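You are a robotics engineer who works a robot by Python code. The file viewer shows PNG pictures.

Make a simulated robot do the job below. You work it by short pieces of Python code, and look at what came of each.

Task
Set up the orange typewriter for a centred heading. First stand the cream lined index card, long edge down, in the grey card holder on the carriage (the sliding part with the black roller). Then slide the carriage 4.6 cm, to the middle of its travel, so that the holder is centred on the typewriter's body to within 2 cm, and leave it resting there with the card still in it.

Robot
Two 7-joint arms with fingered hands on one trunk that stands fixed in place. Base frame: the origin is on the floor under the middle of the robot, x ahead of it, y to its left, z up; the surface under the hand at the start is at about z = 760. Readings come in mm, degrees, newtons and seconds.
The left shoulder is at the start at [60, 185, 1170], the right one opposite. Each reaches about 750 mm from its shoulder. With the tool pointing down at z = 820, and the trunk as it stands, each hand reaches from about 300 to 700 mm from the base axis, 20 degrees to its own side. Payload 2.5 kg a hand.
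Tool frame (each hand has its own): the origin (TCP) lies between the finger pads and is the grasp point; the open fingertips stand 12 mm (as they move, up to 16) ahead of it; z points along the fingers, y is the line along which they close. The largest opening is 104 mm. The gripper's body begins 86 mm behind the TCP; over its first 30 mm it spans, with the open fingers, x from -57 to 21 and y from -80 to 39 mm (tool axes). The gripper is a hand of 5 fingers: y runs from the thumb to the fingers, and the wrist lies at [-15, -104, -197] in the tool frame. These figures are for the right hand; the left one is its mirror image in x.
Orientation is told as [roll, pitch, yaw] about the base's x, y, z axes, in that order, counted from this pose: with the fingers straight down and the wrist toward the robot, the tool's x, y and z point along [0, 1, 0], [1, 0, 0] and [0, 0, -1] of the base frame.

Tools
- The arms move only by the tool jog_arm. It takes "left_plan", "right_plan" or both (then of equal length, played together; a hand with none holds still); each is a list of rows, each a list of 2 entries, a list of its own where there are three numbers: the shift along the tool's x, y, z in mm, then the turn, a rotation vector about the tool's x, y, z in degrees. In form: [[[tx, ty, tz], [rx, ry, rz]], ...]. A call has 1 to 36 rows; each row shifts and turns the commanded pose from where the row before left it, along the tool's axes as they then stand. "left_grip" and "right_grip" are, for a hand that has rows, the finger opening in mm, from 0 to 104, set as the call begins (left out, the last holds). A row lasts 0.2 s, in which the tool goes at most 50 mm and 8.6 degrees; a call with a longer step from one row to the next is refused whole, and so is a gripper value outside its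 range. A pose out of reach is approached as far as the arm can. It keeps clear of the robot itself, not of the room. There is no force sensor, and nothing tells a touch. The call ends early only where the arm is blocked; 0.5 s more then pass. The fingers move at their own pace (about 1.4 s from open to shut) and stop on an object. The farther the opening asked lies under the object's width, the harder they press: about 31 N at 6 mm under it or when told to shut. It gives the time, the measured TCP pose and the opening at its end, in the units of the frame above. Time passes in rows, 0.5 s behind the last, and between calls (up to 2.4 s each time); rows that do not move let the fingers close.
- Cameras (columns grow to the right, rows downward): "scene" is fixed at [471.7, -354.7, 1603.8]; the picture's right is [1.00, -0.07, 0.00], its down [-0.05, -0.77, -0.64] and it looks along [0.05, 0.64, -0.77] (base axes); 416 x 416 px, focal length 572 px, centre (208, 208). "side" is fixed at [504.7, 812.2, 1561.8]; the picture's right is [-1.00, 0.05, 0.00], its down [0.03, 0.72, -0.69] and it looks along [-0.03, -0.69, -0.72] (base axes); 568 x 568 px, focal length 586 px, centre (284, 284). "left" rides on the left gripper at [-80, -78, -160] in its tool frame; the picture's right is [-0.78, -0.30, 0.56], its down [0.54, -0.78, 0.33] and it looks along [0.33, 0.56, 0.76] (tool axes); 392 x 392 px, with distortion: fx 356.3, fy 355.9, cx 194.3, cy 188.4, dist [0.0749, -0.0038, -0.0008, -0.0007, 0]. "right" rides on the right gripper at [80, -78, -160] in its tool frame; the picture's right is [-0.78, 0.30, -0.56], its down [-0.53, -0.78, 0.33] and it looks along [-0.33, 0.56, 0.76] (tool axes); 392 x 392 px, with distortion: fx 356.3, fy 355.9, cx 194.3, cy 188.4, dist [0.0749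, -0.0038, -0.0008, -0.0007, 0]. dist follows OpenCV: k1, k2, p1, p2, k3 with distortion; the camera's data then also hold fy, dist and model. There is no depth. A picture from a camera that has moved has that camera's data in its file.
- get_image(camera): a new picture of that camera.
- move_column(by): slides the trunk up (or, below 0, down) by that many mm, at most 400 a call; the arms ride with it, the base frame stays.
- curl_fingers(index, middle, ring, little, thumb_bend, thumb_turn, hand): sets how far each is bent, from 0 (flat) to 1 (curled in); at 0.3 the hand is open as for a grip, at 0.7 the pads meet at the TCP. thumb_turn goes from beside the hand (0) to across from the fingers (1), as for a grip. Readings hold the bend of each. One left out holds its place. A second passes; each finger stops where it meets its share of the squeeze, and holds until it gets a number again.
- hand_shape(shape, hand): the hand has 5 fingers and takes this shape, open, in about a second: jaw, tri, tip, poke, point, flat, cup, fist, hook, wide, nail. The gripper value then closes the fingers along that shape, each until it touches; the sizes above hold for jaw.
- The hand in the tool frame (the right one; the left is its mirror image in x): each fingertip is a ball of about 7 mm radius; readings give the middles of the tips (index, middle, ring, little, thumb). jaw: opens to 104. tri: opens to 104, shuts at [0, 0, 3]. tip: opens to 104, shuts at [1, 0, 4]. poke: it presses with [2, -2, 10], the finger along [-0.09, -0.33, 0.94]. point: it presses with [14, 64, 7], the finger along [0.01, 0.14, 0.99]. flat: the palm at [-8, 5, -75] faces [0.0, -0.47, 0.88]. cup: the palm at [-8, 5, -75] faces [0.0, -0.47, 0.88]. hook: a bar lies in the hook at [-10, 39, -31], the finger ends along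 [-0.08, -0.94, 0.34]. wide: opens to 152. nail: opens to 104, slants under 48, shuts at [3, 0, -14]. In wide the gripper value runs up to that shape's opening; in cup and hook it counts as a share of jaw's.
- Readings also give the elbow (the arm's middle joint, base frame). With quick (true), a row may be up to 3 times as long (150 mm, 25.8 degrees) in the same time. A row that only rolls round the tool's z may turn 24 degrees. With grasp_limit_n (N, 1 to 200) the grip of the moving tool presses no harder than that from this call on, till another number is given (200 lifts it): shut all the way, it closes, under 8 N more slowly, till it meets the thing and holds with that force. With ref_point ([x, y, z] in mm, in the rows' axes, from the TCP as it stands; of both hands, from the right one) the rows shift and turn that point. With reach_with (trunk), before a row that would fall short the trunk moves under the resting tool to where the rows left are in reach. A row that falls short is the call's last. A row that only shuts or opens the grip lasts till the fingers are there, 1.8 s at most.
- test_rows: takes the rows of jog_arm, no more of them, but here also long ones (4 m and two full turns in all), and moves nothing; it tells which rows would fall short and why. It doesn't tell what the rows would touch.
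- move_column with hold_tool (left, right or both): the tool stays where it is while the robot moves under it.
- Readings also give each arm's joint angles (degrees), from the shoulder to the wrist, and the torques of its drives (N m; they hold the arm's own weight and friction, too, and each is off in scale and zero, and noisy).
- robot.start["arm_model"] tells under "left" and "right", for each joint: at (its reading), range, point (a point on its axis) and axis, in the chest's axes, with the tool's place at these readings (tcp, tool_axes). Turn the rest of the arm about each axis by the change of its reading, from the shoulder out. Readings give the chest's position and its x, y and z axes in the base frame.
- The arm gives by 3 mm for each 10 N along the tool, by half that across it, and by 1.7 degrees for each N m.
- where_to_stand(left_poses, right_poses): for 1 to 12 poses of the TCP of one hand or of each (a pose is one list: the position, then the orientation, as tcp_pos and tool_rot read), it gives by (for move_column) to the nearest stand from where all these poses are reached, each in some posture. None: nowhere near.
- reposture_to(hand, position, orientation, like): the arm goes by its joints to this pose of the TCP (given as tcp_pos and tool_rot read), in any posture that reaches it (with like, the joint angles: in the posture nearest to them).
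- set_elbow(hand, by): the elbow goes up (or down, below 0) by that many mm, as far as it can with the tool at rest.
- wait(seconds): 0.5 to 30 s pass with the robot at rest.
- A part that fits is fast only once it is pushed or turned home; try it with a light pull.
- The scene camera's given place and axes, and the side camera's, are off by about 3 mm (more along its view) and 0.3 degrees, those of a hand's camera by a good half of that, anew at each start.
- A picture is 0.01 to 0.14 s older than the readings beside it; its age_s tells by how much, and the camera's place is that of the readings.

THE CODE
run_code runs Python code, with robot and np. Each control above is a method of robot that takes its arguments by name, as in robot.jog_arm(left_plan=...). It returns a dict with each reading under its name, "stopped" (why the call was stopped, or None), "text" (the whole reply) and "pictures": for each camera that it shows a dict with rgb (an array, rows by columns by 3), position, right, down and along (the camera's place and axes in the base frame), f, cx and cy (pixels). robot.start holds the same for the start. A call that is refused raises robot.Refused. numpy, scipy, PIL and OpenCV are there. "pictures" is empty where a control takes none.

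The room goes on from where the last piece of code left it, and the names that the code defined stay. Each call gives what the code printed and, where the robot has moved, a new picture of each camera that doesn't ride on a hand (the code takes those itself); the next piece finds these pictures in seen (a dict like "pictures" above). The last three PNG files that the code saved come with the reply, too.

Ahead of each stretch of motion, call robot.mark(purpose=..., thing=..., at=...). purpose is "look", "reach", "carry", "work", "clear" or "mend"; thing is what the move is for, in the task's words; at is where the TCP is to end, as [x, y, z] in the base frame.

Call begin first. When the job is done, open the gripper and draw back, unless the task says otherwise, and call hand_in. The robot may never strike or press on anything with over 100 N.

Request:
begin()

```text
The code runs in /workdir/runs/start0.
t: 0.0
left_tcp_pos: [391.7, 356.2, 1110.2]
left_tool_rot: [0.0, 0.1, 0.0]
left_width: 103.6
left_shape: jaw
left_bend: [0.3, 0.3, 0.3, 0.3, 0.3, 0.97]
left_fingertips: [[-6.3, 58.2, 3.4], [11.0, 58.7, 3.8], [28.0, 59.9, -0.8], [43.5, 57.6, -19.2], [-0.2, -59.9, 2.5]]
left_joint angles: [36.7, 86.7, -2.5, 113.6, 85.8, -88.6, 23.7]
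left_joint torques: [5.41, 6.07, 4.24, -1.26, -0.28, 0.72, 0.06]
left_elbow: [86.6, 456.1, 1170.0]
right_tcp_pos: [486.2, -59.7, 1132.9]
right_tool_rot: [-0.1, 0.1, 0.0]
right_width: 103.7
right_shape: jaw
right_bend: [0.3, 0.3, 0.3, 0.3, 0.3, 0.97]
right_fingertips: [[6.4, 58.4, 2.8], [-10.5, 58.8, 4.1], [-28.5, 59.6, -0.2], [-43.2, 56.3, -19.0], [-0.5, -58.5, 2.2]]
right_joint angles: [99.9, 27.6, -67.7, 98.5, -112.8, 101.5, -116.2]
right_joint torques: [8.24, 0.01, 3.35, 0.25, -0.9, -0.4, -0.08]
right_elbow: [301.9, -294.2, 1222.9]
trunk travel left (down, up): [-725.0, 125.0]
chest position: [3.3, 1.8, 1170.3]
chest axes: [[1.0, 0.0, -0.0033], [0.0, 1.0, -0.0015], [0.0033, 0.0015, 1.0]]
at 0 s; pictures: scene, side
```

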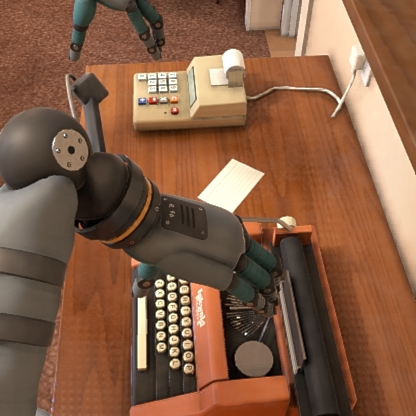

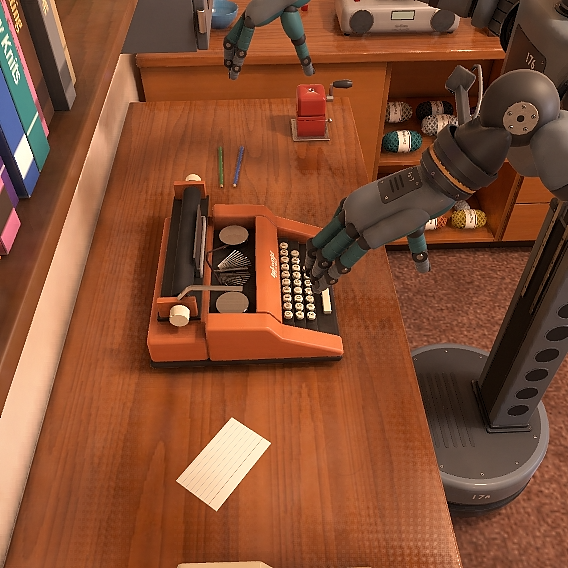

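```python
import numpy as np, cv2, json
from PIL import Image
print(robot.start.keys())
print(json.dumps(robot.start["arm_model"], default=str))
P={}
for c in ["scene","side","left","right"]:
    r=robot.get_image(camera=c)
    P[c]=r["pictures"][c]
    print(c,{k:v for k,v in P[c].items() if k!="rgb"})
def save(p,name,box=None,s=3):
    im=Image.fromarray(p["rgb"] if isinstance(p,dict) else p)
    if box: im=im.crop(box)
    im=im.resize((int(im.width*s),int(im.height*s)),Image.BICUBIC)
    im.save(name)
save(P["left"],"l.png",s=2.5);save(P["right"],"r.png",s=2.5);save(P["side"],"s.png",(130,150,370,390),s=4.5)
```

```text
dict_keys(['stopped', 'text', 't', 'left_tcp_pos', 'left_tool_rot', 'left_width', 'left_shape', 'left_bend', 'left_fingertips', 'left_joint angles', 'left_joint torques', 'left_elbow', 'right_tcp_pos', 'right_tool_rot', 'right_width', 'right_shape', 'right_bend', 'right_fingertips', 'right_joint angles', 'right_joint torques', 'right_elbow', 'trunk travel left (down, up)', 'chest position', 'chest axes', 'pictures', 'arm_model'])
{"left": {"at": [36.68, 86.7, -2.52, 113.62, 85.77, -88.62, 23.67], "range": [[-66.0, 170.0], [-23.0, 147.0], [-147.0, 147.0], [2.0, 144.0], [-164.0, 164.0], [-115.0, 115.0], [-172.0, 172.0]], "point": [[56.1, 123.1, 0.3], [56.1, 183.3, 0.4], [58.9, 264.1, -3.2], [81.9, 452.8, -0.3], [149.8, 438.2, 47.0], [278.5, 368.3, 139.8], [311.9, 368.3, 96.0]], "axis": [[0.0, -1.0, -0.0015], [0.8, -0.0009, 0.6], [-0.0346, -0.9984, 0.0446], [0.5632, -0.0563, -0.8244], [-0.7426, 0.4031, -0.5349], [-0.3199, -0.9151, -0.2455], [-0.6062, -0.0015, 0.7953]], "slides": [false, false, false, false, false, false, false], "tcp": [384.0, 353.6, -56.9], "tool_axes": [[0.0006, 1.0, 0.0023], [1.0, -0.0006, 0.0054], [0.0054, 0.0023, -1.0]]}, "right":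 {"at": [99.9, 27.63, -67.72, 98.47, -112.83, 101.47, -116.19], "range": [[-66.0, 170.0], [-23.0, 147.0], [-147.0, 147.0], [2.0, 144.0], [-164.0, 164.0], [-115.0, 115.0], [-172.0, 172.0]], "point": [[56.1, -126.5, 0.0], [56.1, -186.7, -0.1], [126.7, -224.3, 12.4], [298.7, -295.6, 50.6], [335.3, -230.7, 89.4], [374.1, -78.3, 162.6], [407.4, -78.3, 118.9]], "axis": [[0.0, -1.0, -0.0015], [0.1752, 0.0015, -0.9845], [0.8723, -0.4639, 0.1546], [-0.3353, -0.3372, 0.8797], [0.2237, 0.8786, 0.422], [-0.7134, 0.4426, -0.5433], [0.6064, 0.0012, -0.7952]], "slides": [false, false, false, false, false, false, false], "tcp": [479.6, -63.0, -34.0], "tool_axes": [[0.0004, 1.0, 0.0018], [1.0, -0.0004, 0.0057], [0.0057, 0.0018, -1.0]]}}
scene {'position': array([ 471.7, -354.7, 1603.8]), 'right': array([ 0.9975, -0.0713,  0.    ]), 'down': array([-0.0548, -0.7656, -0.641 ]), 'along': array([ 0.0457,  0.6394, -0.7675]), 'f': 571.5, 'cx': 208.0, 'cy': 208.0, 'age_s': 0.019}
side {'position': array([ 504.7,  812.2, 1561.8]), 'right': array([-0.9989,  0.0471,  0.    ]), 'down': array([ 0.0341,  0.7231, -0.6899]), 'along': array([-0.0325, -0.6891, -0.7239]), 'f': 585.7, 'cx': 284.0, 'cy': 284.0, 'age_s': 0.038}
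left {'position': array([ 314. ,  278.2, 1270.2]), 'right': array([-0.2978, -0.7772, -0.5543]), 'down': array([-0.7776,  0.5343, -0.3314]), 'along': array([ 0.5539,  0.3324, -0.7634]), 'f': 356.3, 'cx': 194.3, 'cy': 188.4, 'fy': 355.9, 'dist': array([ 0.0749, -0.0038, -0.0008, -0.0007,  0.    ]), 'model': 'radial', 'age_s': 0.044}
right {'position': array([ 409. ,   19.4, 1293. ]), 'right': array([ 0.2964, -0.7759,  0.5569]), 'down': array([-0.7782, -0.5343, -0.3303]), 'along': array([ 0.5538, -0.3354, -0.7621]), 'f': 356.3, 'cx': 194.3, 'cy': 188.4, 'fy': 355.9, 'dist': array([ 0.0749, -0.0038, -0.0008, -0.0007,  0.    ]), 'model': 'radial', 'age_s': 0.015}
at 0 s; pictures: l.png, r.png, s.png
```

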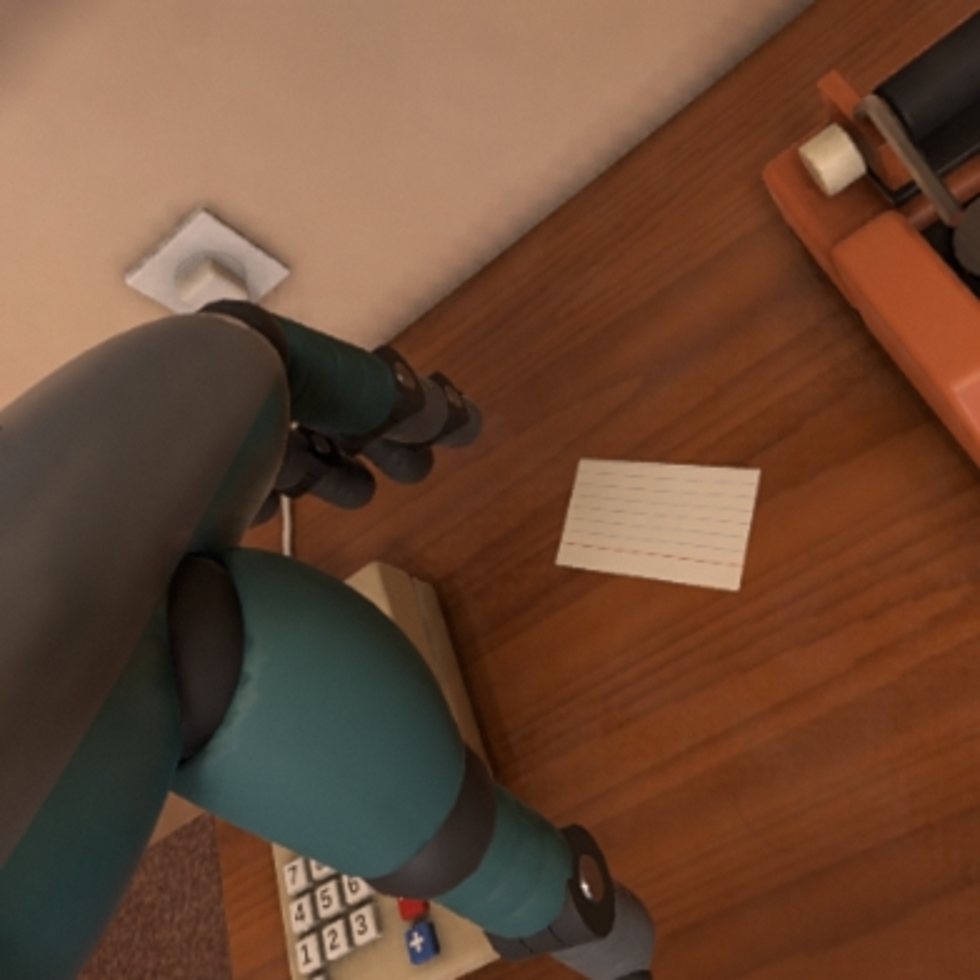

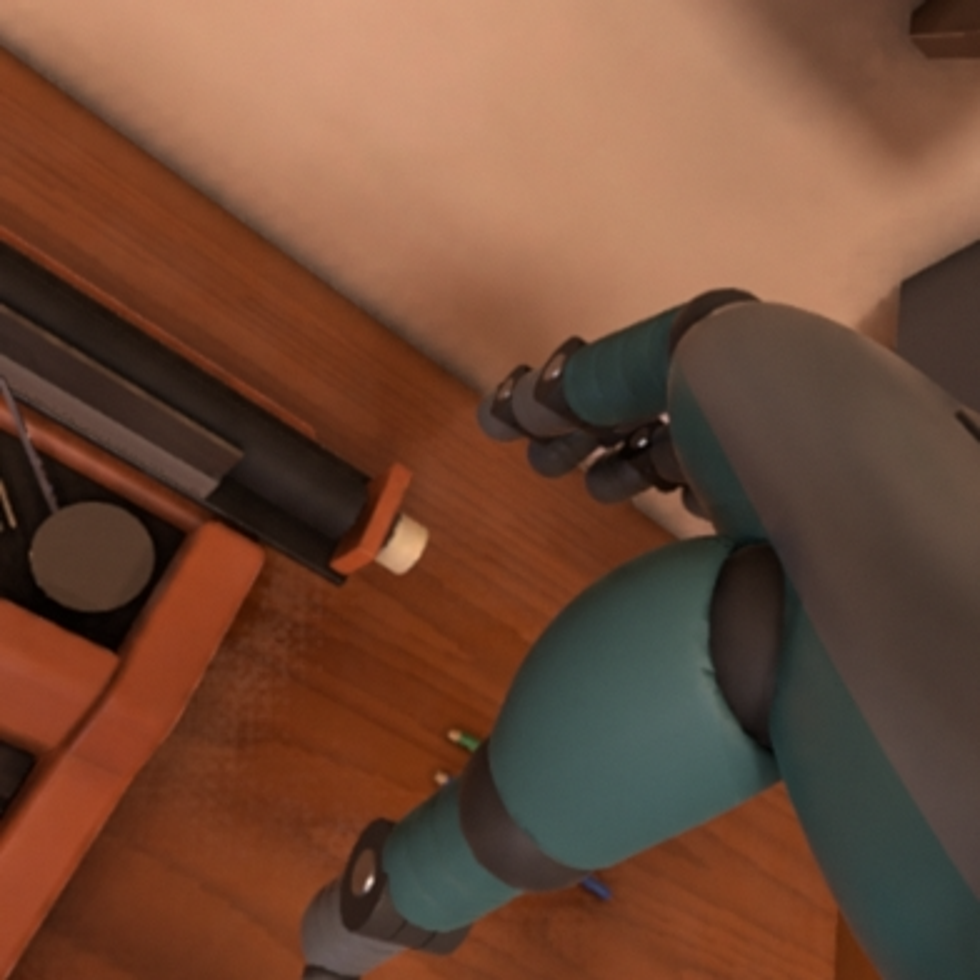

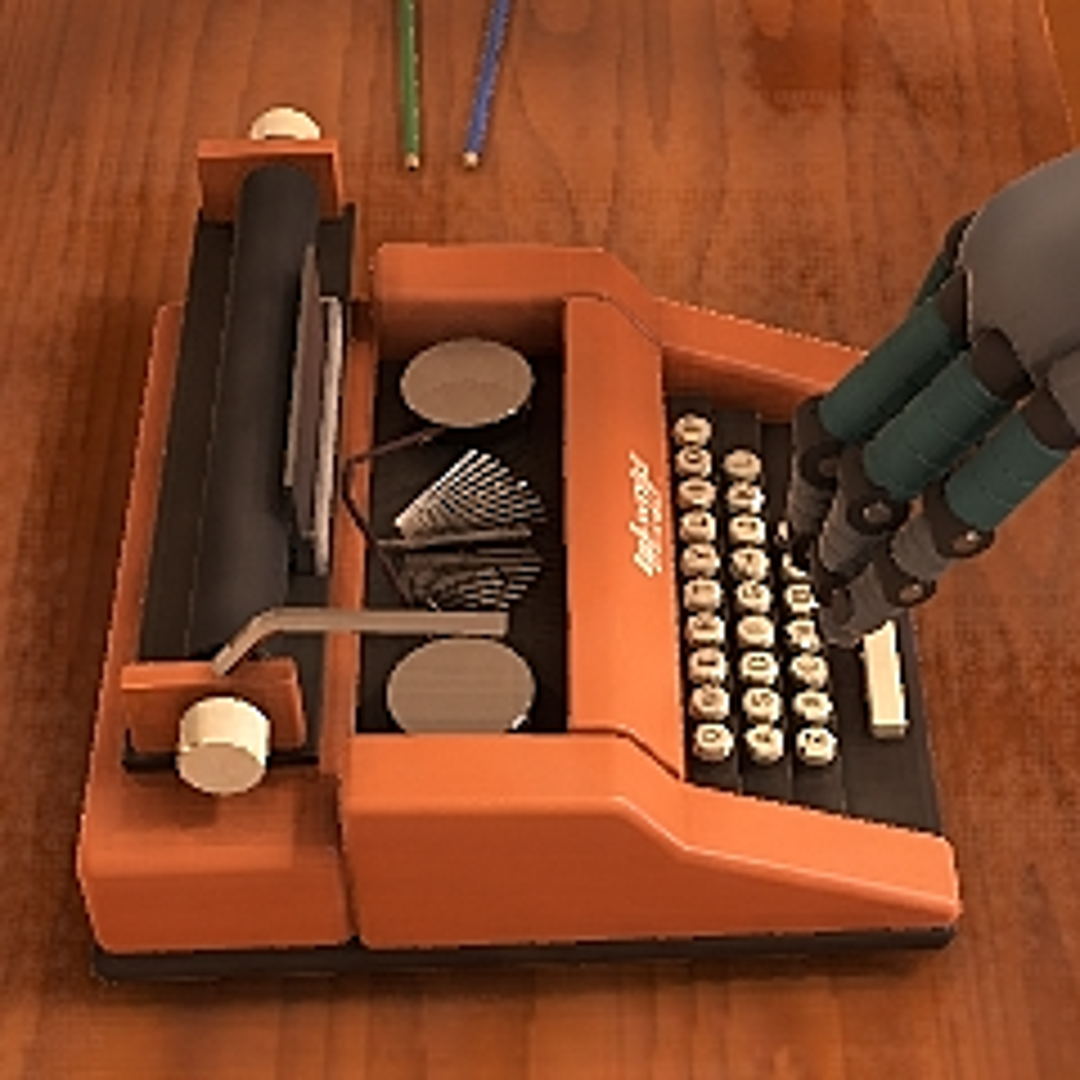

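```python
save(P["scene"],"a.png",(180,140,400,416),s=4)
save(P["side"],"b.png",(160,400,290,530),s=8)
save(P["side"],"c.png",(160,165,260,335),s=7)
```

```text
at 0 s; pictures: a.png, b.png, c.png
```

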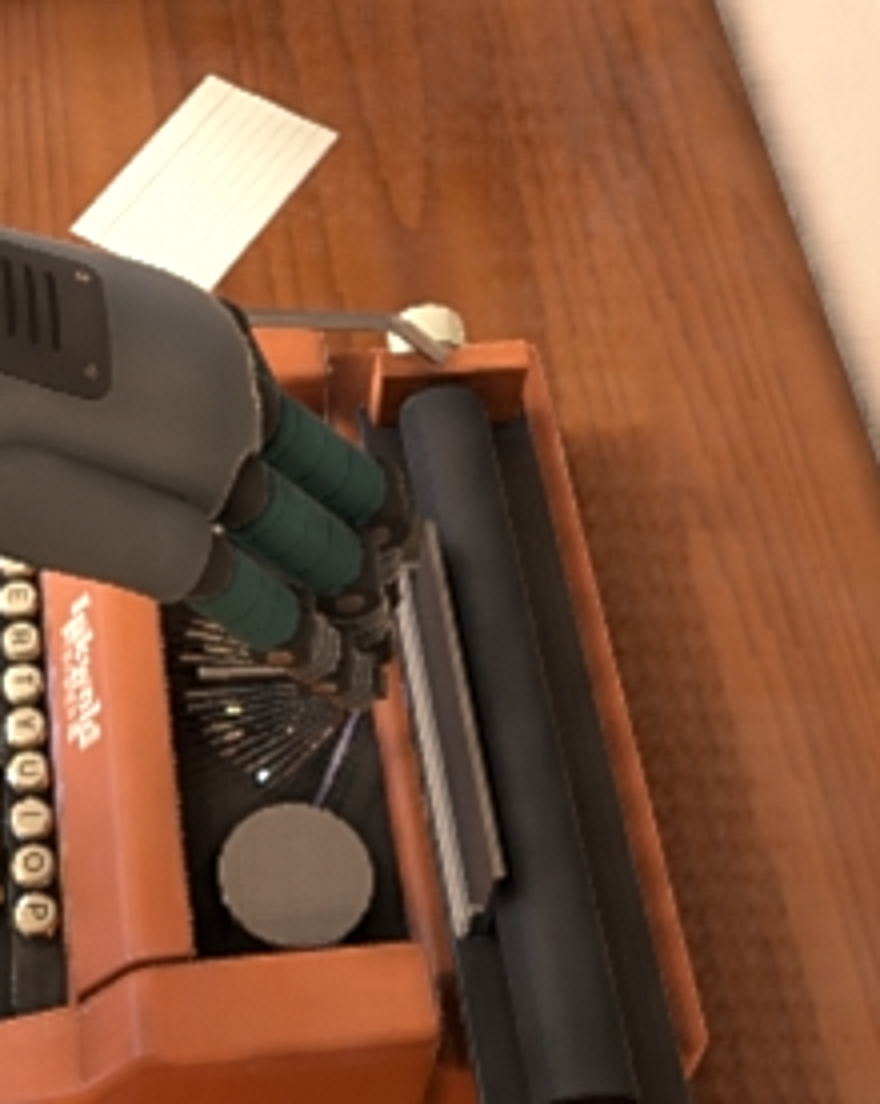

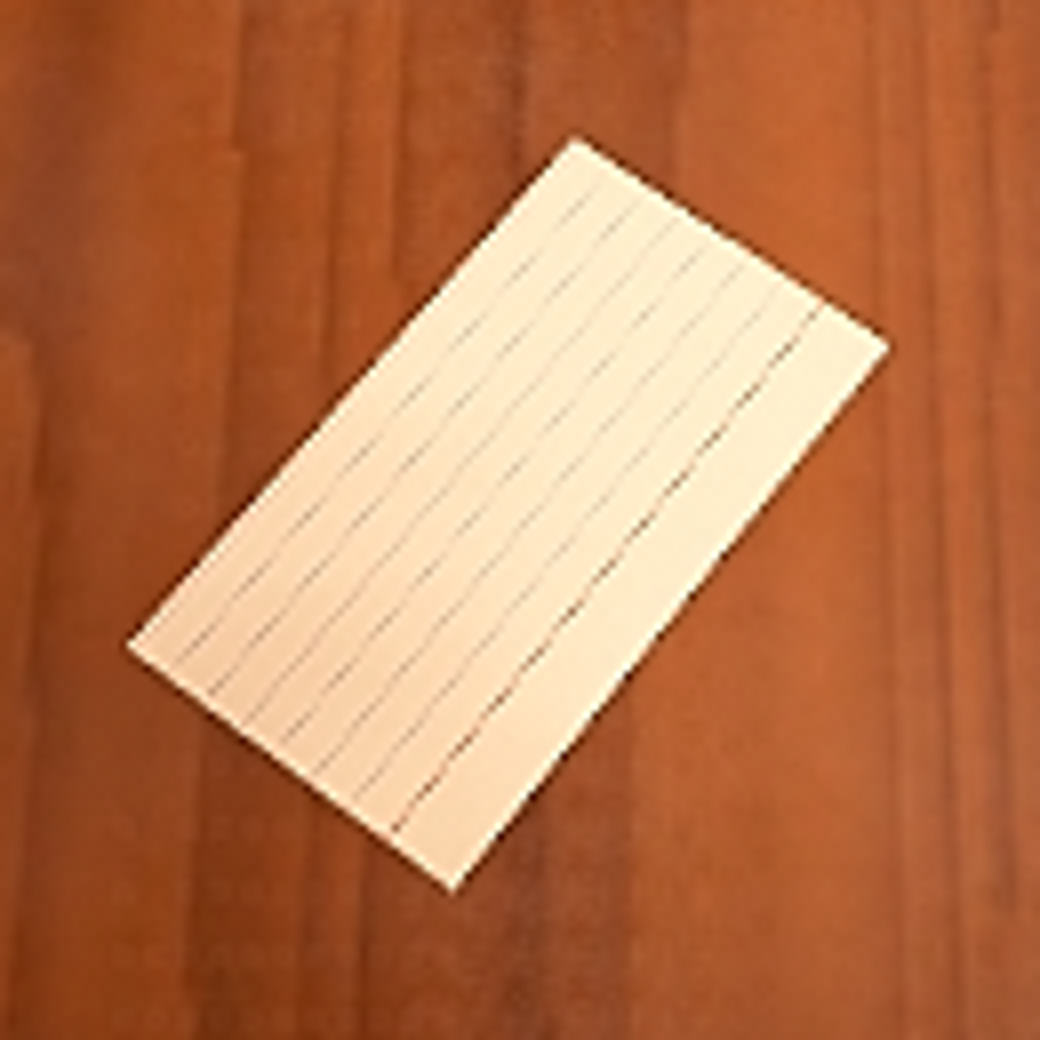

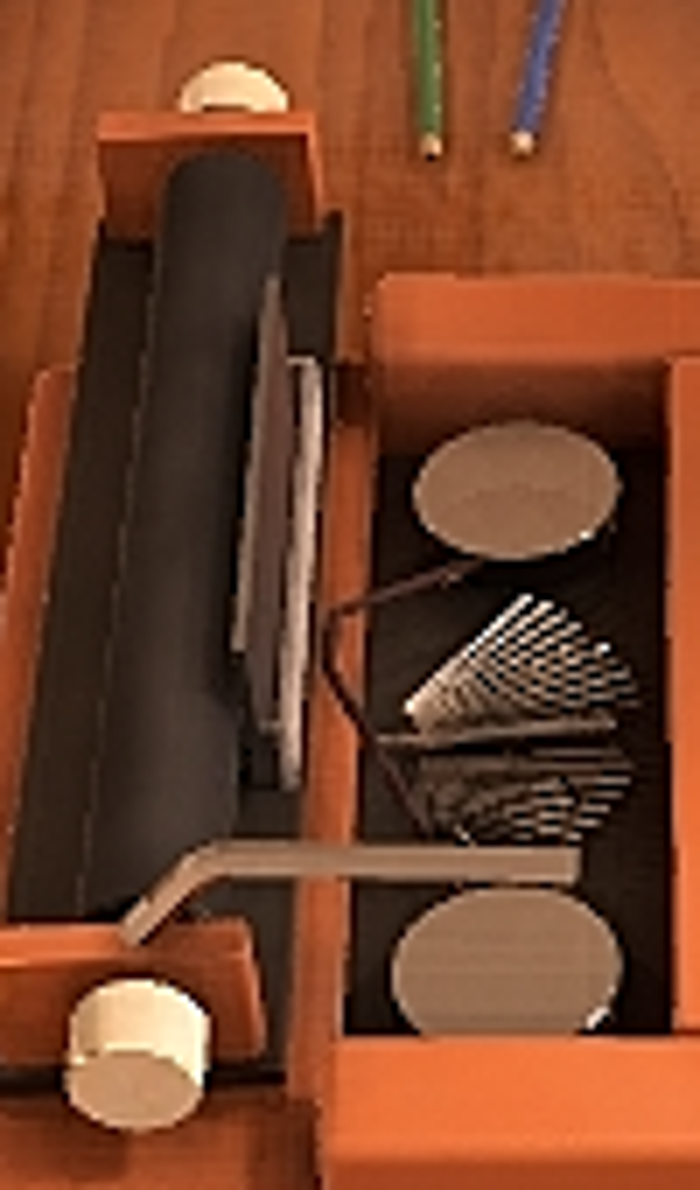

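```python
def ray(p,u,v):
    fx=p["f"];fy=p.get("fy",fx)
    if "dist" in p:
        K=np.array([[fx,0,p["cx"]],[0,fy,p["cy"]],[0,0,1.]])
        x,y=cv2.undistortPoints(np.array([[[u,v]]],float),K,np.array(p["dist"],float))[0,0]
    else: x,y=(u-p["cx"])/fx,(v-p["cy"])/fy
    d=x*np.array(p["right"])+y*np.array(p["down"])+np.array(p["along"])
    return np.array(p["position"],float),d/np.linalg.norm(d)
def onz(p,u,v,z):
    o,d=ray(p,u,v);return o+d*(z-o[2])/d[2]
def tri(*obs):
    A=np.zeros((3,3));b=np.zeros(3);R=[]
    for p,u,v in obs:
        o,d=ray(p,u,v);M=np.eye(3)-np.outer(d,d);A+=M;b+=M@o;R.append((o,M))
    X=np.linalg.solve(A,b)
    return X.round(1),[round(float(np.linalg.norm(M@(X-o))),1) for o,M in R]
def proj(p,X):
    X=np.atleast_2d(np.array(X,float))-np.array(p["position"])
    x=X@np.array(p["right"]);y=X@np.array(p["down"]);z=X@np.array(p["along"])
    x=x/z;y=y/z
    if "dist" in p:
        k1,k2,p1,p2,k3=p["dist"];r2=x*x+y*y;g=1+k1*r2+k2*r2**2+k3*r2**3
        x,y=x*g+2*p1*x*y+p2*(r2+2*x*x),y*g+p1*(r2+2*y*y)+2*p2*x*y
    return np.c_[x*p["f"]+p["cx"],y*p.get("fy",p["f"])+p["cy"]]
S,D,L,R_=P["scene"],P["side"],P["left"],P["right"]
np.set_printoptions(suppress=True,precision=1)
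sd=[(160+x/8,400+y/8) for x,y in [(575,137),(892,346),(453,893),(125,645)]]
lf=[(x/2.5,y/2.5) for x,y in [(760,468),(739,590),(556,564),(581,458)]]
sc=[None,(180+70/4,140+232/4),(180+212/4,140+73/4),(180+339/4,140+133/4)]
for i in range(4):
    ob=[(D,*sd[i]),(L,*lf[i])]+([(S,*sc[i])] if sc[i] else [])
    print(tri(*ob), onz(D,*sd[i],760),onz(L,*lf[i],760), onz(S,*sc[i],760) if sc[i] else None)
print("edge side",[onz(D,u,v,760) for u,v in [(461,567),(420,400),(380,230),(349,98)]])
print("edge scene",[onz(S,u,v,760) for u,v in [(52,415),(85,66)]])
print("back",[onz(S,u,v,760) for u,v in [(333,55),(400,250)]])
print("calc",[onz(S,u,v,760) for u,v in [(134,131),(246,125)]])
save(D,"a.png",s=2);save(S,"b.png",s=2.5)
```

```text
(array([565.1, 330. , 762.1]), [2.7, 2.7]) [563.1 330.7 760. ] [568.8 329.  760. ] None
(array([504.7, 376.3, 759.4]), [2.2, 3.3, 1.4]) [503.  378.1 760. ] [507.9 375.5 760. ] [503.3 375.1 760. ]
(array([583.5, 477.1, 761.3]), [2.0, 2.4, 0.5]) [582. 478. 760.] [586.3 476.4 760. ] [583.3 478.7 760. ]
(array([643.3, 429.6, 761.9]), [2.0, 2.4, 0.5]) [642.1 430.3 760. ] [646.8 428.9 760. ] [643.2 431.6 760. ]
edge side [array([263.6, 565.4, 760. ]), array([264.6, 313.8, 760. ]), array([262.6, -96.2, 760. ]), array([ 259.8, -638.7,  760. ])]
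edge scene [array([263.7, -32.6, 760. ]), array([256.2, 817.5, 760. ])]
back [array([866.1, 818.9, 760. ]), array([862. , 224.5, 760. ])]
calc [array([377.5, 576.6, 760. ]), array([621.8, 578.5, 760. ])]
at 0 s; pictures: a.png, b.png
```

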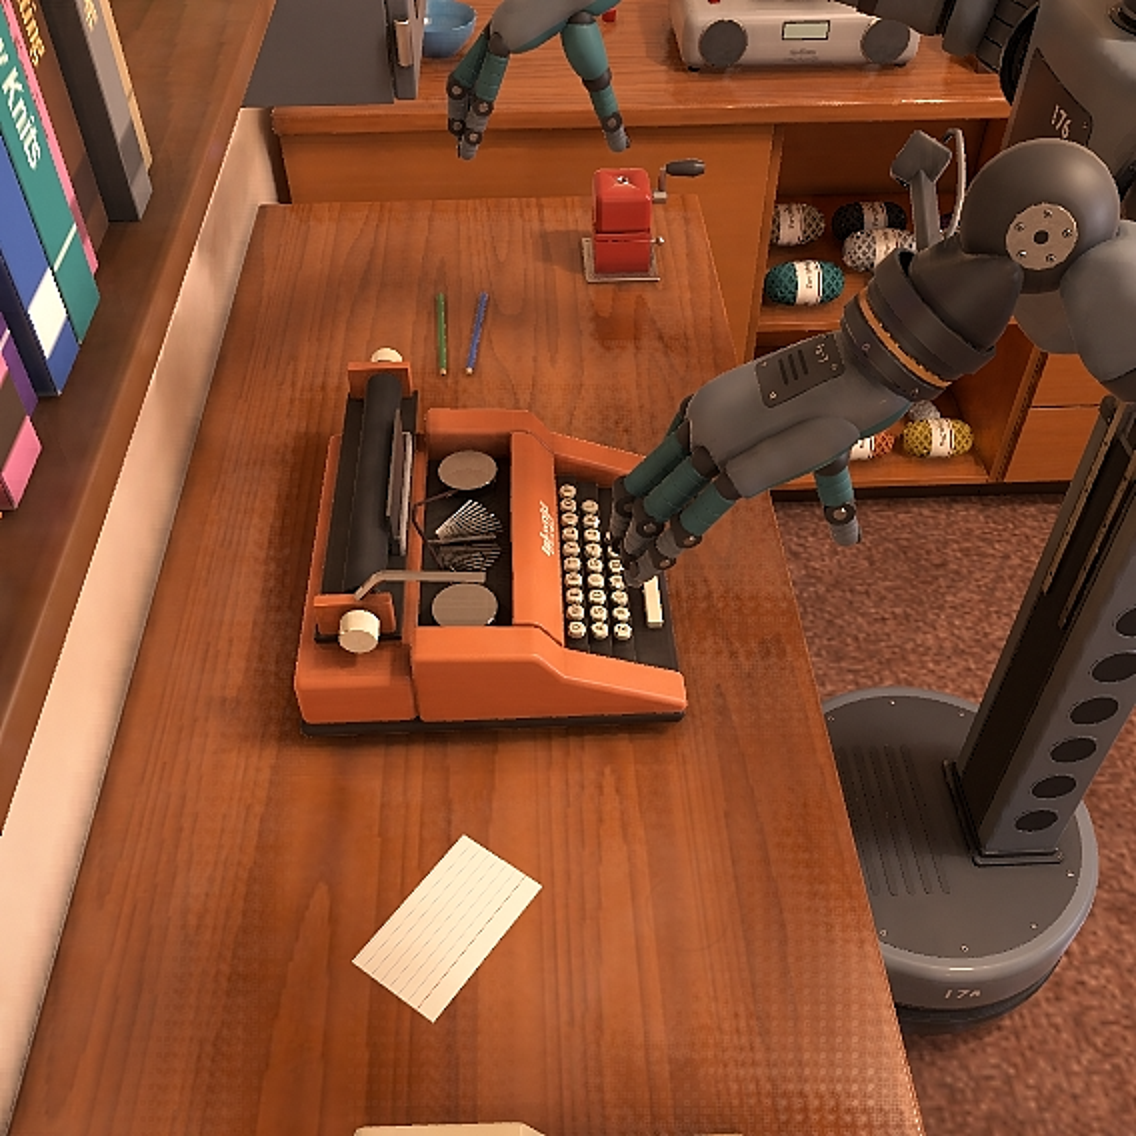

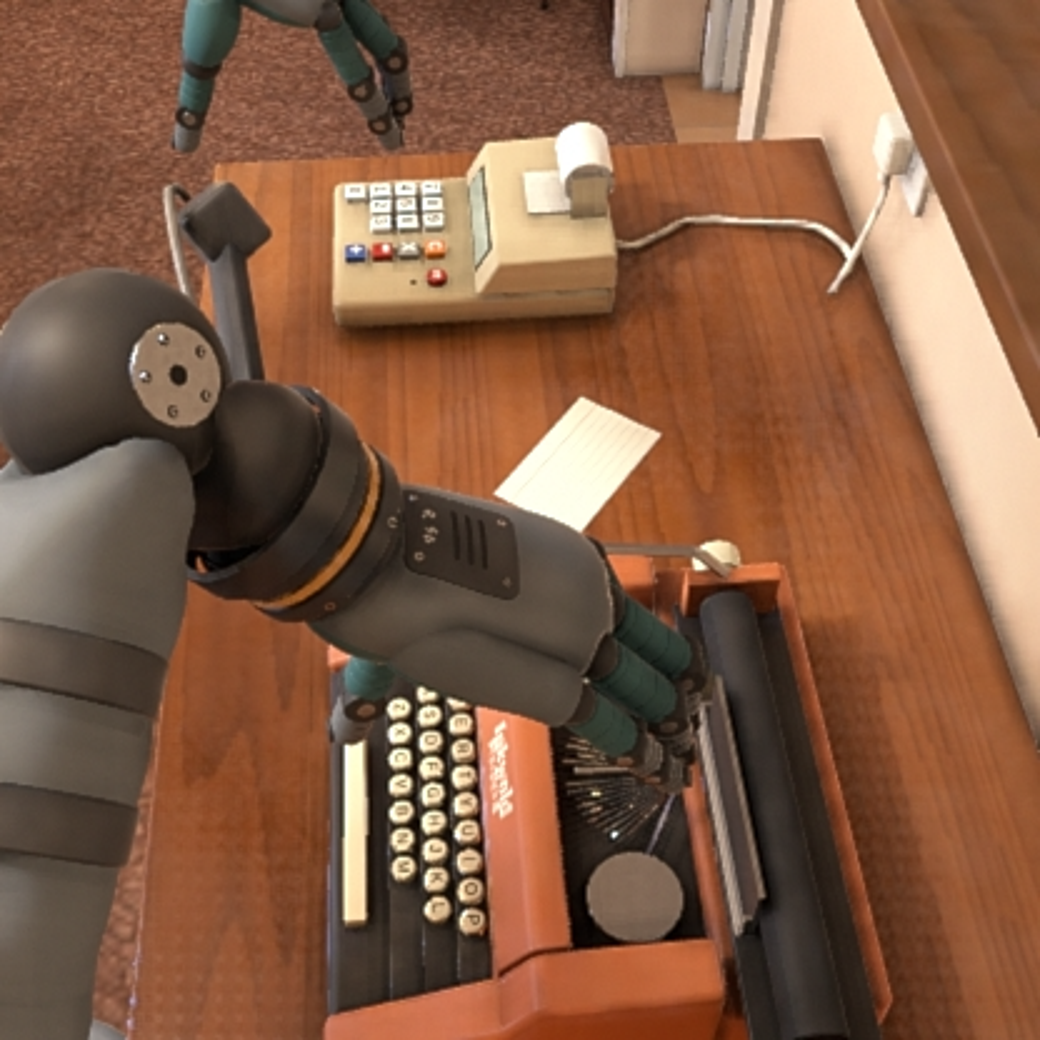

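```python
def zoom(p,name,box,s,gain=1.0,gamma=1.0,pts=None,grid=10,lines=None):
    a=p["rgb"].astype(float)/255
    a=np.clip(a*gain,0,1)**gamma
    im=np.array(Image.fromarray((a*255).astype(np.uint8)).crop(box).resize((int((box[2]-box[0])*s),int((box[3]-box[1])*s)),Image.BICUBIC)).copy()
    if grid:
        for u in range((box[0]//grid+1)*grid,box[2],grid):
            x=int((u-box[0])*s);cv2.line(im,(x,0),(x,8),(0,255,255),1);cv2.putText(im,str(u),(x-12,20),0,0.4,(0,255,255),1)
        for v in range((box[1]//grid+1)*grid,box[3],grid):
            y=int((v-box[1])*s);cv2.line(im,(0,y),(8,y),(0,255,255),1);cv2.putText(im,str(v),(10,y+4),0,0.4,(0,255,255),1)
    if pts is not None:
        for u,v in proj(p,pts):
            cv2.circle(im,(int((u-box[0])*s),int((v-box[1])*s)),3,(0,255,0),-1)
    if lines is not None:
        for ln in lines:
            q=(proj(p,ln)-np.array(box[:2]))*s
            cv2.polylines(im,[q.astype(np.int32)],False,(0,255,0),1,cv2.LINE_AA)
    Image.fromarray(im).save(name)
def avg(c,n=6):
    ps=[robot.get_image(camera=c)["pictures"][c] for _ in range(n)]
    p=dict(ps[-1]);p["rgb"]=np.mean([q["rgb"].astype(float) for q in ps],0).round().astype(np.uint8);return p
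S,D,R_=avg("scene"),avg("side"),avg("right")
zoom(S,"a.png",(260,260,330,390),8,gamma=0.7)
zoom(D,"b.png",(180,195,225,290),11,gamma=0.7)
zoom(R_,"c.png",(0,90,130,240),7,gamma=0.6)
```

```text
at 0 s; pictures: a.png, b.png, c.png
```

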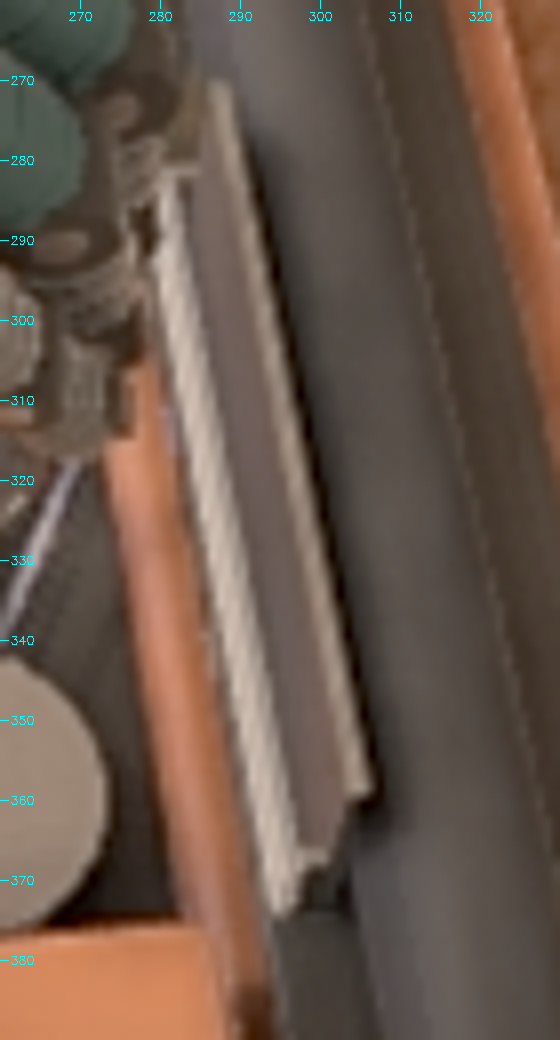

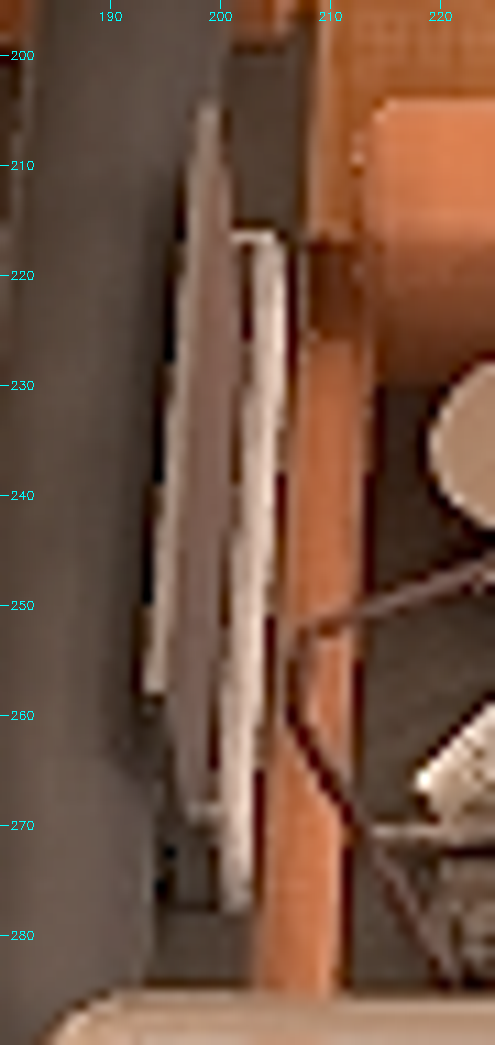

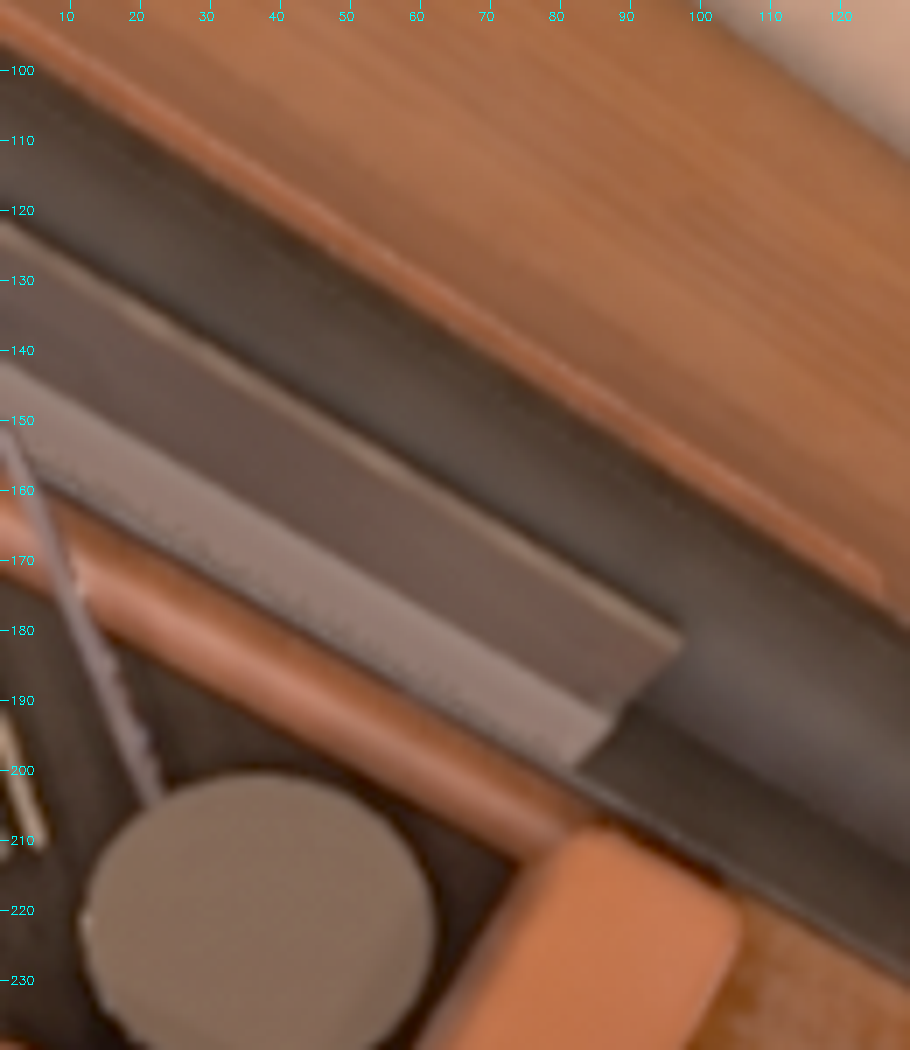

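```python
print("back top right",tri((S,305,359.3),(D,199,204.3),(R_,96.8,182)))
print("back top left",tri((S,287.3,270.3),(D,194.2,257.8)))
print("front top right",tri((S,296.3,367.5),(D,204.5,216),(R_,87.5,192.7)))
print("front top left",tri((S,281.5,281),(D,201.3,268.5)))
print("front bottom right",tri((S,295.3,374.5),(R_,82,199.5)))
print("end wall right back",tri((S,300.5,367.2),(D,201,216.5)))
print("end wall left back",tri((S,284.5,281.3),(D,197.3,268.7)))
print("spool R",tri((S,253.8,358.6),(D,233.9,235),(R_,37,222.3)))
zoom(D,"a.png",(140,165,250,375),5,gamma=0.8)
zoom(R_,"b.png",(90,170,190,250),9,gamma=0.7)
zoom(S,"c.png",(240,205,330,260),10,gamma=0.8)
```

```text
back top right (array([622.1, -31.9, 892.9]), [1.8, 2.9, 1.5])
back top left (array([621.3, 108.6, 893. ]), [1.6, 1.6])
front top right (array([614.8, -31.2, 866.7]), [0.8, 3.2, 2.6])
front top left (array([613.7, 107.2, 866.5]), [2.9, 2.9])
front bottom right (array([616.3, -32.3, 844.6]), [0.3, 0.3])
end wall right back (array([620. , -30.9, 864.8]), [1.6, 1.6])
end wall left back (array([619.4, 106.9, 865.8]), [1.8, 1.8])
spool R (array([561.1,  -2.4, 841.8]), [1.4, 2.2, 1.4])
at 0 s; pictures: a.png, b.png, c.png
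```

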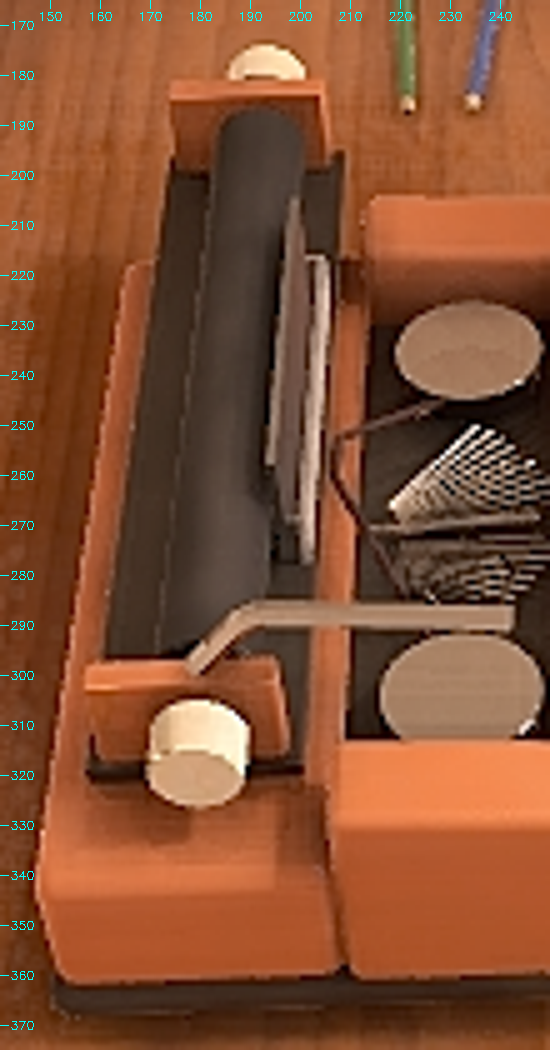

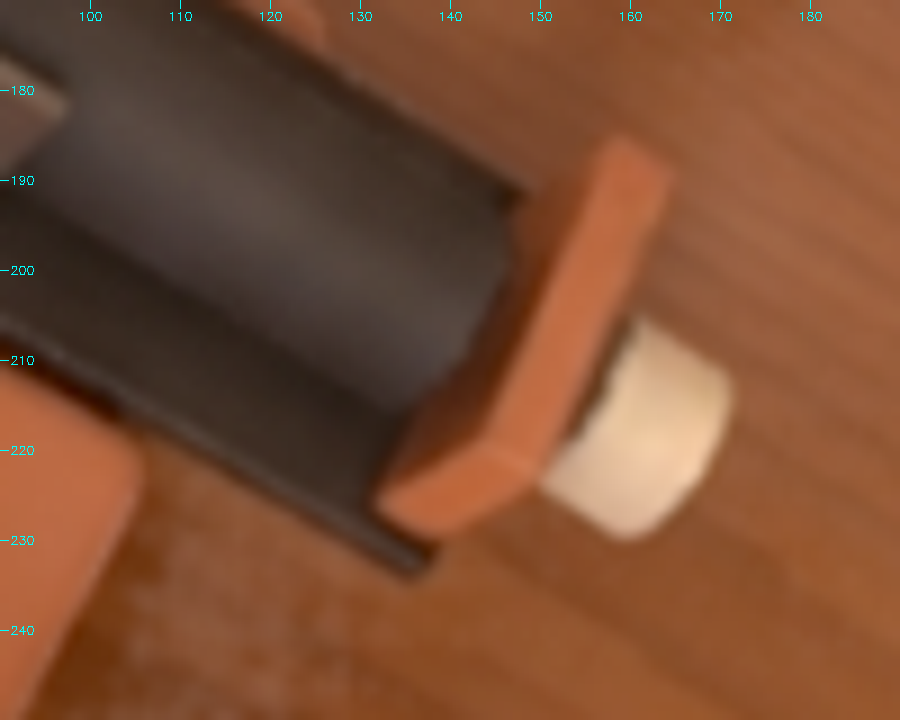

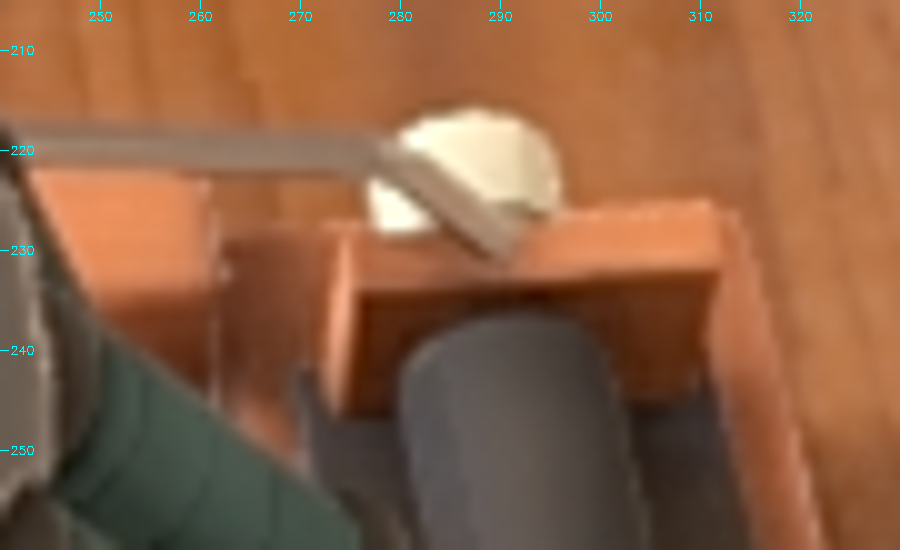

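```python
print("R plate top back outer",tri((D,174,181.3),(R_,164.7,189.5)))
print("R plate top front outer",tri((D,204.7,181.2),(R_,149.5,222.8)))
print("R plate top front inner",tri((D,204.5,184.5),(R_,143.7,219.8)))
print("L plate top back inner",tri((D,157.3,297),(S,311.7,231.5)))
print("L plate top back outer",tri((D,157,303),(S,311,225)))
print("L plate top front inner",tri((D,195.7,296.2),(S,276,234.2)))
print("lever bend",tri((D,189.5,287.5),(S,279,220.3)))
print("R knob end top", onz(R_,166.5,221,868), onz(R_,171,212,868),onz(R_,160,230,868))
print("body base left",onz(D,151,368,760),onz(D,342,360,760))
print("body top right",onz(D,214,204,853),onz(D,264,205,853),"left",onz(D,207,330,853),onz(D,267,327,853))
# shelf front edge (line parallel to y)
def xz_line(p,pts):
    o,d1=ray(p,*pts[0]);_,d2=ray(p,*pts[1]);n=np.cross(d1,d2);return n/np.linalg.norm(n),o
for nm,a,b in [("shelf",[(138,0),(0,388)],[(344,0),(416,163)])]:
    n1,o1=xz_line(D,a);n2,o2=xz_line(S,b)
    A=np.array([n1,n2,[0,1,0]]);print(nm,np.linalg.solve(A,[n1@o1,n2@o2,200]),n1,n2)

from scipy.spatial.transform import Rotation as Rot
from scipy.optimize import least_squares
AM=robot.start["arm_model"]
R0=np.array([[0,1,0],[1,0,0],[0,0,-1.]]).T
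def rpy2R(r): return Rot.from_euler("xyz",r,degrees=True).as_matrix()@R0
def R2rpy(R): return Rot.from_matrix(R@R0.T).as_euler("xyz",degrees=True)
def fk(h,q,cz=1170.3):
    m=AM[h];R=np.eye(3);t=np.zeros(3);pts=[]
    for i in range(7):
        a=np.array(m["axis"][i]);a=a/np.linalg.norm(a);p=np.array(m["point"][i])
        pts.append(R@p+t)
        Ri=Rot.from_rotvec(a*np.radians(q[i]-m["at"][i])).as_matrix()
        t=t+R@(p-Ri@p);R=R@Ri
    C=np.array(robot.start["chest axes"]).T;c=np.array([3.3,1.8,cz])
    return C@(R@np.array(m["tcp"])+t)+c, C@R@np.array(m["tool_axes"]).T, np.array([C@p+c for p in pts])
print(fk("left",AM["left"]["at"]))
def ik(h,p,R,q0,cz=1170.3,w=0.02):
    rg=np.array(AM[h]["range"]);q0=np.clip(q0,rg[:,0]+3.1,rg[:,1]-3.1)
    def f(q):
        pp,RR,_=fk(h,q,cz)
        return np.r_[pp-p,np.degrees(Rot.from_matrix(RR@R.T).as_rotvec())*3,w*(q-q0)]
    s=least_squares(f,q0,bounds=(rg[:,0]+3,rg[:,1]-3))
    return s.x,np.linalg.norm(s.fun[:6])
```

```text
R plate top back outer (array([ 674. , -117.9,  883.1]), [1.6, 1.6])
R plate top front outer (array([ 616. , -117.1,  882.5]), [2.6, 2.6])
R plate top front inner (array([ 616.2, -108.5,  881. ]), [2.5, 2.5])
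L plate top back inner (array([674.6, 185. , 883.5]), [0.7, 0.7])
L plate top back outer (array([674.8, 197.7, 883.8]), [1.8, 1.8])
L plate top front inner (array([616.2, 184.7, 882.1]), [2.1, 2.1])
lever bend (array([620.9, 191.3, 909. ]), [0.6, 0.6])
R knob end top [ 642.7 -145.3  868. ] [ 659.1 -146.4  868. ] [ 625.2 -141.4  868. ]
body base left [698.8 231.4 760. ] [379.5 230.  760. ]
body top right [597.3 -81.  853. ] [501.3 -73.4 853. ] left [597.2 230.6 853. ] [503.8 228.9 853. ]
shelf [ 594.3  200.  1383.9] [ 0.9 -0.   0.5] [-0.9 -0.  -0.5]
(array([ 387.1,  355.3, 1111.6]), array([[ 0.,  1.,  0.],
       [ 1., -0.,  0.],
       [ 0.,  0., -1.]]), array([[  59.4,  124.9, 1170.2],
       [  59.4,  185.1, 1170.2],
       [  62.2,  265.9, 1166.5],
       [  85.2,  454.6, 1169.1],
       [ 153.3,  440.1, 1216.1],
       [ 282.3,  370.3, 1308.6],
       [ 315.5,  370.2, 1264.7]]))
at 0 s; pictures: none, as the robot has not moved
```

```python
from scipy.spatial.transform import Slerp, RotationSpline
from scipy.interpolate import CubicSpline, PchipInterpolator
st=robot.start
CMD={h:(np.array(st[h+"_tcp_pos"],float),rpy2R(st[h+"_tool_rot"])) for h in ["left","right"]}
def rows(start,poses):
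    p0,Ra=start;out=[]
    for p,R in poses:
        out.append([[float(v) for v in Ra.T@(np.array(p,float)-p0)],[float(v) for v in np.degrees(Rot.from_matrix(Ra.T@R).as_rotvec())]])
        p0,Ra=np.array(p,float),R
    return out
def RZ(a): return Rot.from_euler("z",a,degrees=True).as_matrix()
def RY(a): return Rot.from_euler("y",a,degrees=True).as_matrix()
def RX(a): return Rot.from_euler("x",a,degrees=True).as_matrix()
RB=np.array([[0,-1,0],[0,0,-1],[1,0,0.]]).T
def sl(Ra,Rb,t): return Slerp([0,1],Rot.from_matrix([Ra,Rb]))(t).as_matrix()
for Y in [360,420]:
    way=[((588,392,830),RZ(52)@R0),((588,392,772),RZ(52)@R0),((440,(392+Y)/2,772),RZ(71)@R0),((290,Y,772),RZ(90)@R0),((285,Y,810),RZ(90)@R0),
     ((215,Y,810),sl(RZ(90)@R0,RB,0.5)),((195,Y,765),RB),((246,Y,761),RB),((246,Y,820),RB),((380,300,960),sl(RZ(90)@R0,RB,0.4)),((500,160,1010),RZ(60)@R0),((612,38,990),R0),((618,38,910),R0)]
    r=robot.test_rows(left_plan=rows(CMD["left"],way));print(r["text"])
    q=np.array(AM["left"]["at"])
    for p,R in way:
        q,e=ik("left",np.array(p,float),R,q);print(p,q,round(e,1),fk("left",q)[2][3])
```

```text
every row is in reach
left fingertips at the last pose, as now bent (base frame): [[674.0, 32.0, 907.0], [675.0, 49.0, 906.0], [676.0, 66.0, 910.0], [673.0, 81.0, 929.0], [557.0, 38.0, 907.0]]
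(588, 392, 830) [ 53.7  33.  -41.1  49.8  18.4 -69.5  62.2] 0.0 [ 256.6  321.3 1044.3]
(588, 392, 772) [ 53.2  27.2 -42.6  34.9  16.1 -57.2  63.5] 0.0 [ 265.6  296.4 1034.5]
(440, 376.0, 772) [ 23.4  45.5 -35.   89.7  13.1 -90.3  95.5] 0.0 [152.9 369.7 995.7]
(290, 360, 772) [  -4.8   53.   -24.   118.5   13.5 -107.8  122.8] 0.0 [  63.4  395.9 1000.4]
(285, 360, 810) [  -2.1   60.8  -25.   125.7   22.3 -112.   127.6] 0.0 [  72.6  416.6 1030.4]
(215, 360, 810) [-52.8  15.5  40.9 135.8  37.3 -73.3 119.5] 0.0 [-135.9  270.1 1003.1]
(195, 360, 765) [-40.8 -15.2  56.3 106.6  83.7 -57.6  92. ] 0.0 [-105.4  130.2  962.6]
(246, 360, 761) [-34.4 -13.2  52.7 107.1  74.3 -55.   99.7] 0.0 [-81.3 139.  943.6]
(246, 360, 820) [-38.2 -13.8  54.7 121.   71.3 -59.9 111.9] 0.0 [-96.2 136.3 954.1]
(380, 300, 960) [  19.4   64.6   -9.5  131.7   58.5 -112.   162.7] 0.1 [ 117.4  427.5 1064.6]
(500, 160, 1010) [  95.2   28.7  -89.5   92.4   62.1 -112.   116.6] 0.0 [ 304.9  297.  1193. ]
(612, 38, 990) [ 91.6  14.4 -88.9  63.5  61.4 -68.6  54.3] 0.0 [ 325.8  232.8 1178. ]
(618, 38, 910) [ 83.3  12.4 -92.4  58.7  55.9 -59.8  56.7] 0.0 [ 325.4  223.6 1138.1]
every row is in reach
left fingertips at the last pose, as now bent (base frame): [[674.0, 32.0, 907.0], [675.0, 49.0, 906.0], [676.0, 66.0, 910.0], [673.0, 81.0, 929.0], [557.0, 38.0, 907.0]]
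(588, 392, 830) [ 53.7  33.  -41.1  49.8  18.4 -69.5  62.2] 0.0 [ 256.6  321.3 1044.3]
(588, 392, 772) [ 53.2  27.2 -42.6  34.9  16.1 -57.2  63.5] 0.0 [ 265.6  296.4 1034.5]
(440, 406.0, 772) [ 23.3  48.9 -34.4  86.9  15.9 -85.8  93.7] 0.0 [ 148.3  381.1 1006. ]
(290, 420, 772) [ -7.7  66.5 -23.4 113.3  23.8 -94.3 125.5] 0.0 [  62.2  429.5 1053.8]
(285, 420, 810) [-11.   73.7 -18.3 120.2  30.7 -96.8 128. ] 0.0 [  62.5  442.5 1086.5]
(215, 420, 810) [-54.   23.9  48.  124.6  48.3 -69.4 114.6] 0.0 [-127.6  307.9 1017.8]
(195, 420, 765) [-37.9  -4.2  60.4  97.1  87.  -60.6  93.4] 0.0 [-98.9 182.5 950.6]
(246, 420, 761) [-32.2  -2.   56.2  97.6  79.2 -57.3 100.3] 0.0 [-75.2 192.4 935.4]
(246, 420, 820) [-36.5  -1.9  58.7 111.2  77.1 -61.2 112.7] 0.0 [-93.2 193.4 946.8]
(380, 300, 960) [  19.4   64.6   -9.5  131.7   58.5 -112.   162.7] 0.1 [ 117.4  427.5 1064.6]
(500, 160, 1010) [  95.2   28.7  -89.5   92.4   62.1 -112.   116.6] 0.0 [ 304.9  297.  1193. ]
(612, 38, 990) [ 91.6  14.4 -88.9  63.5  61.4 -68.6  54.3] 0.0 [ 325.8  232.8 1178. ]
(618, 38, 910) [ 83.3  12.4 -92.4  58.7  55.9 -59.8  56.7] 0.0 [ 325.4  223.6 1138.1]
at 0 s; pictures: scene, side
```

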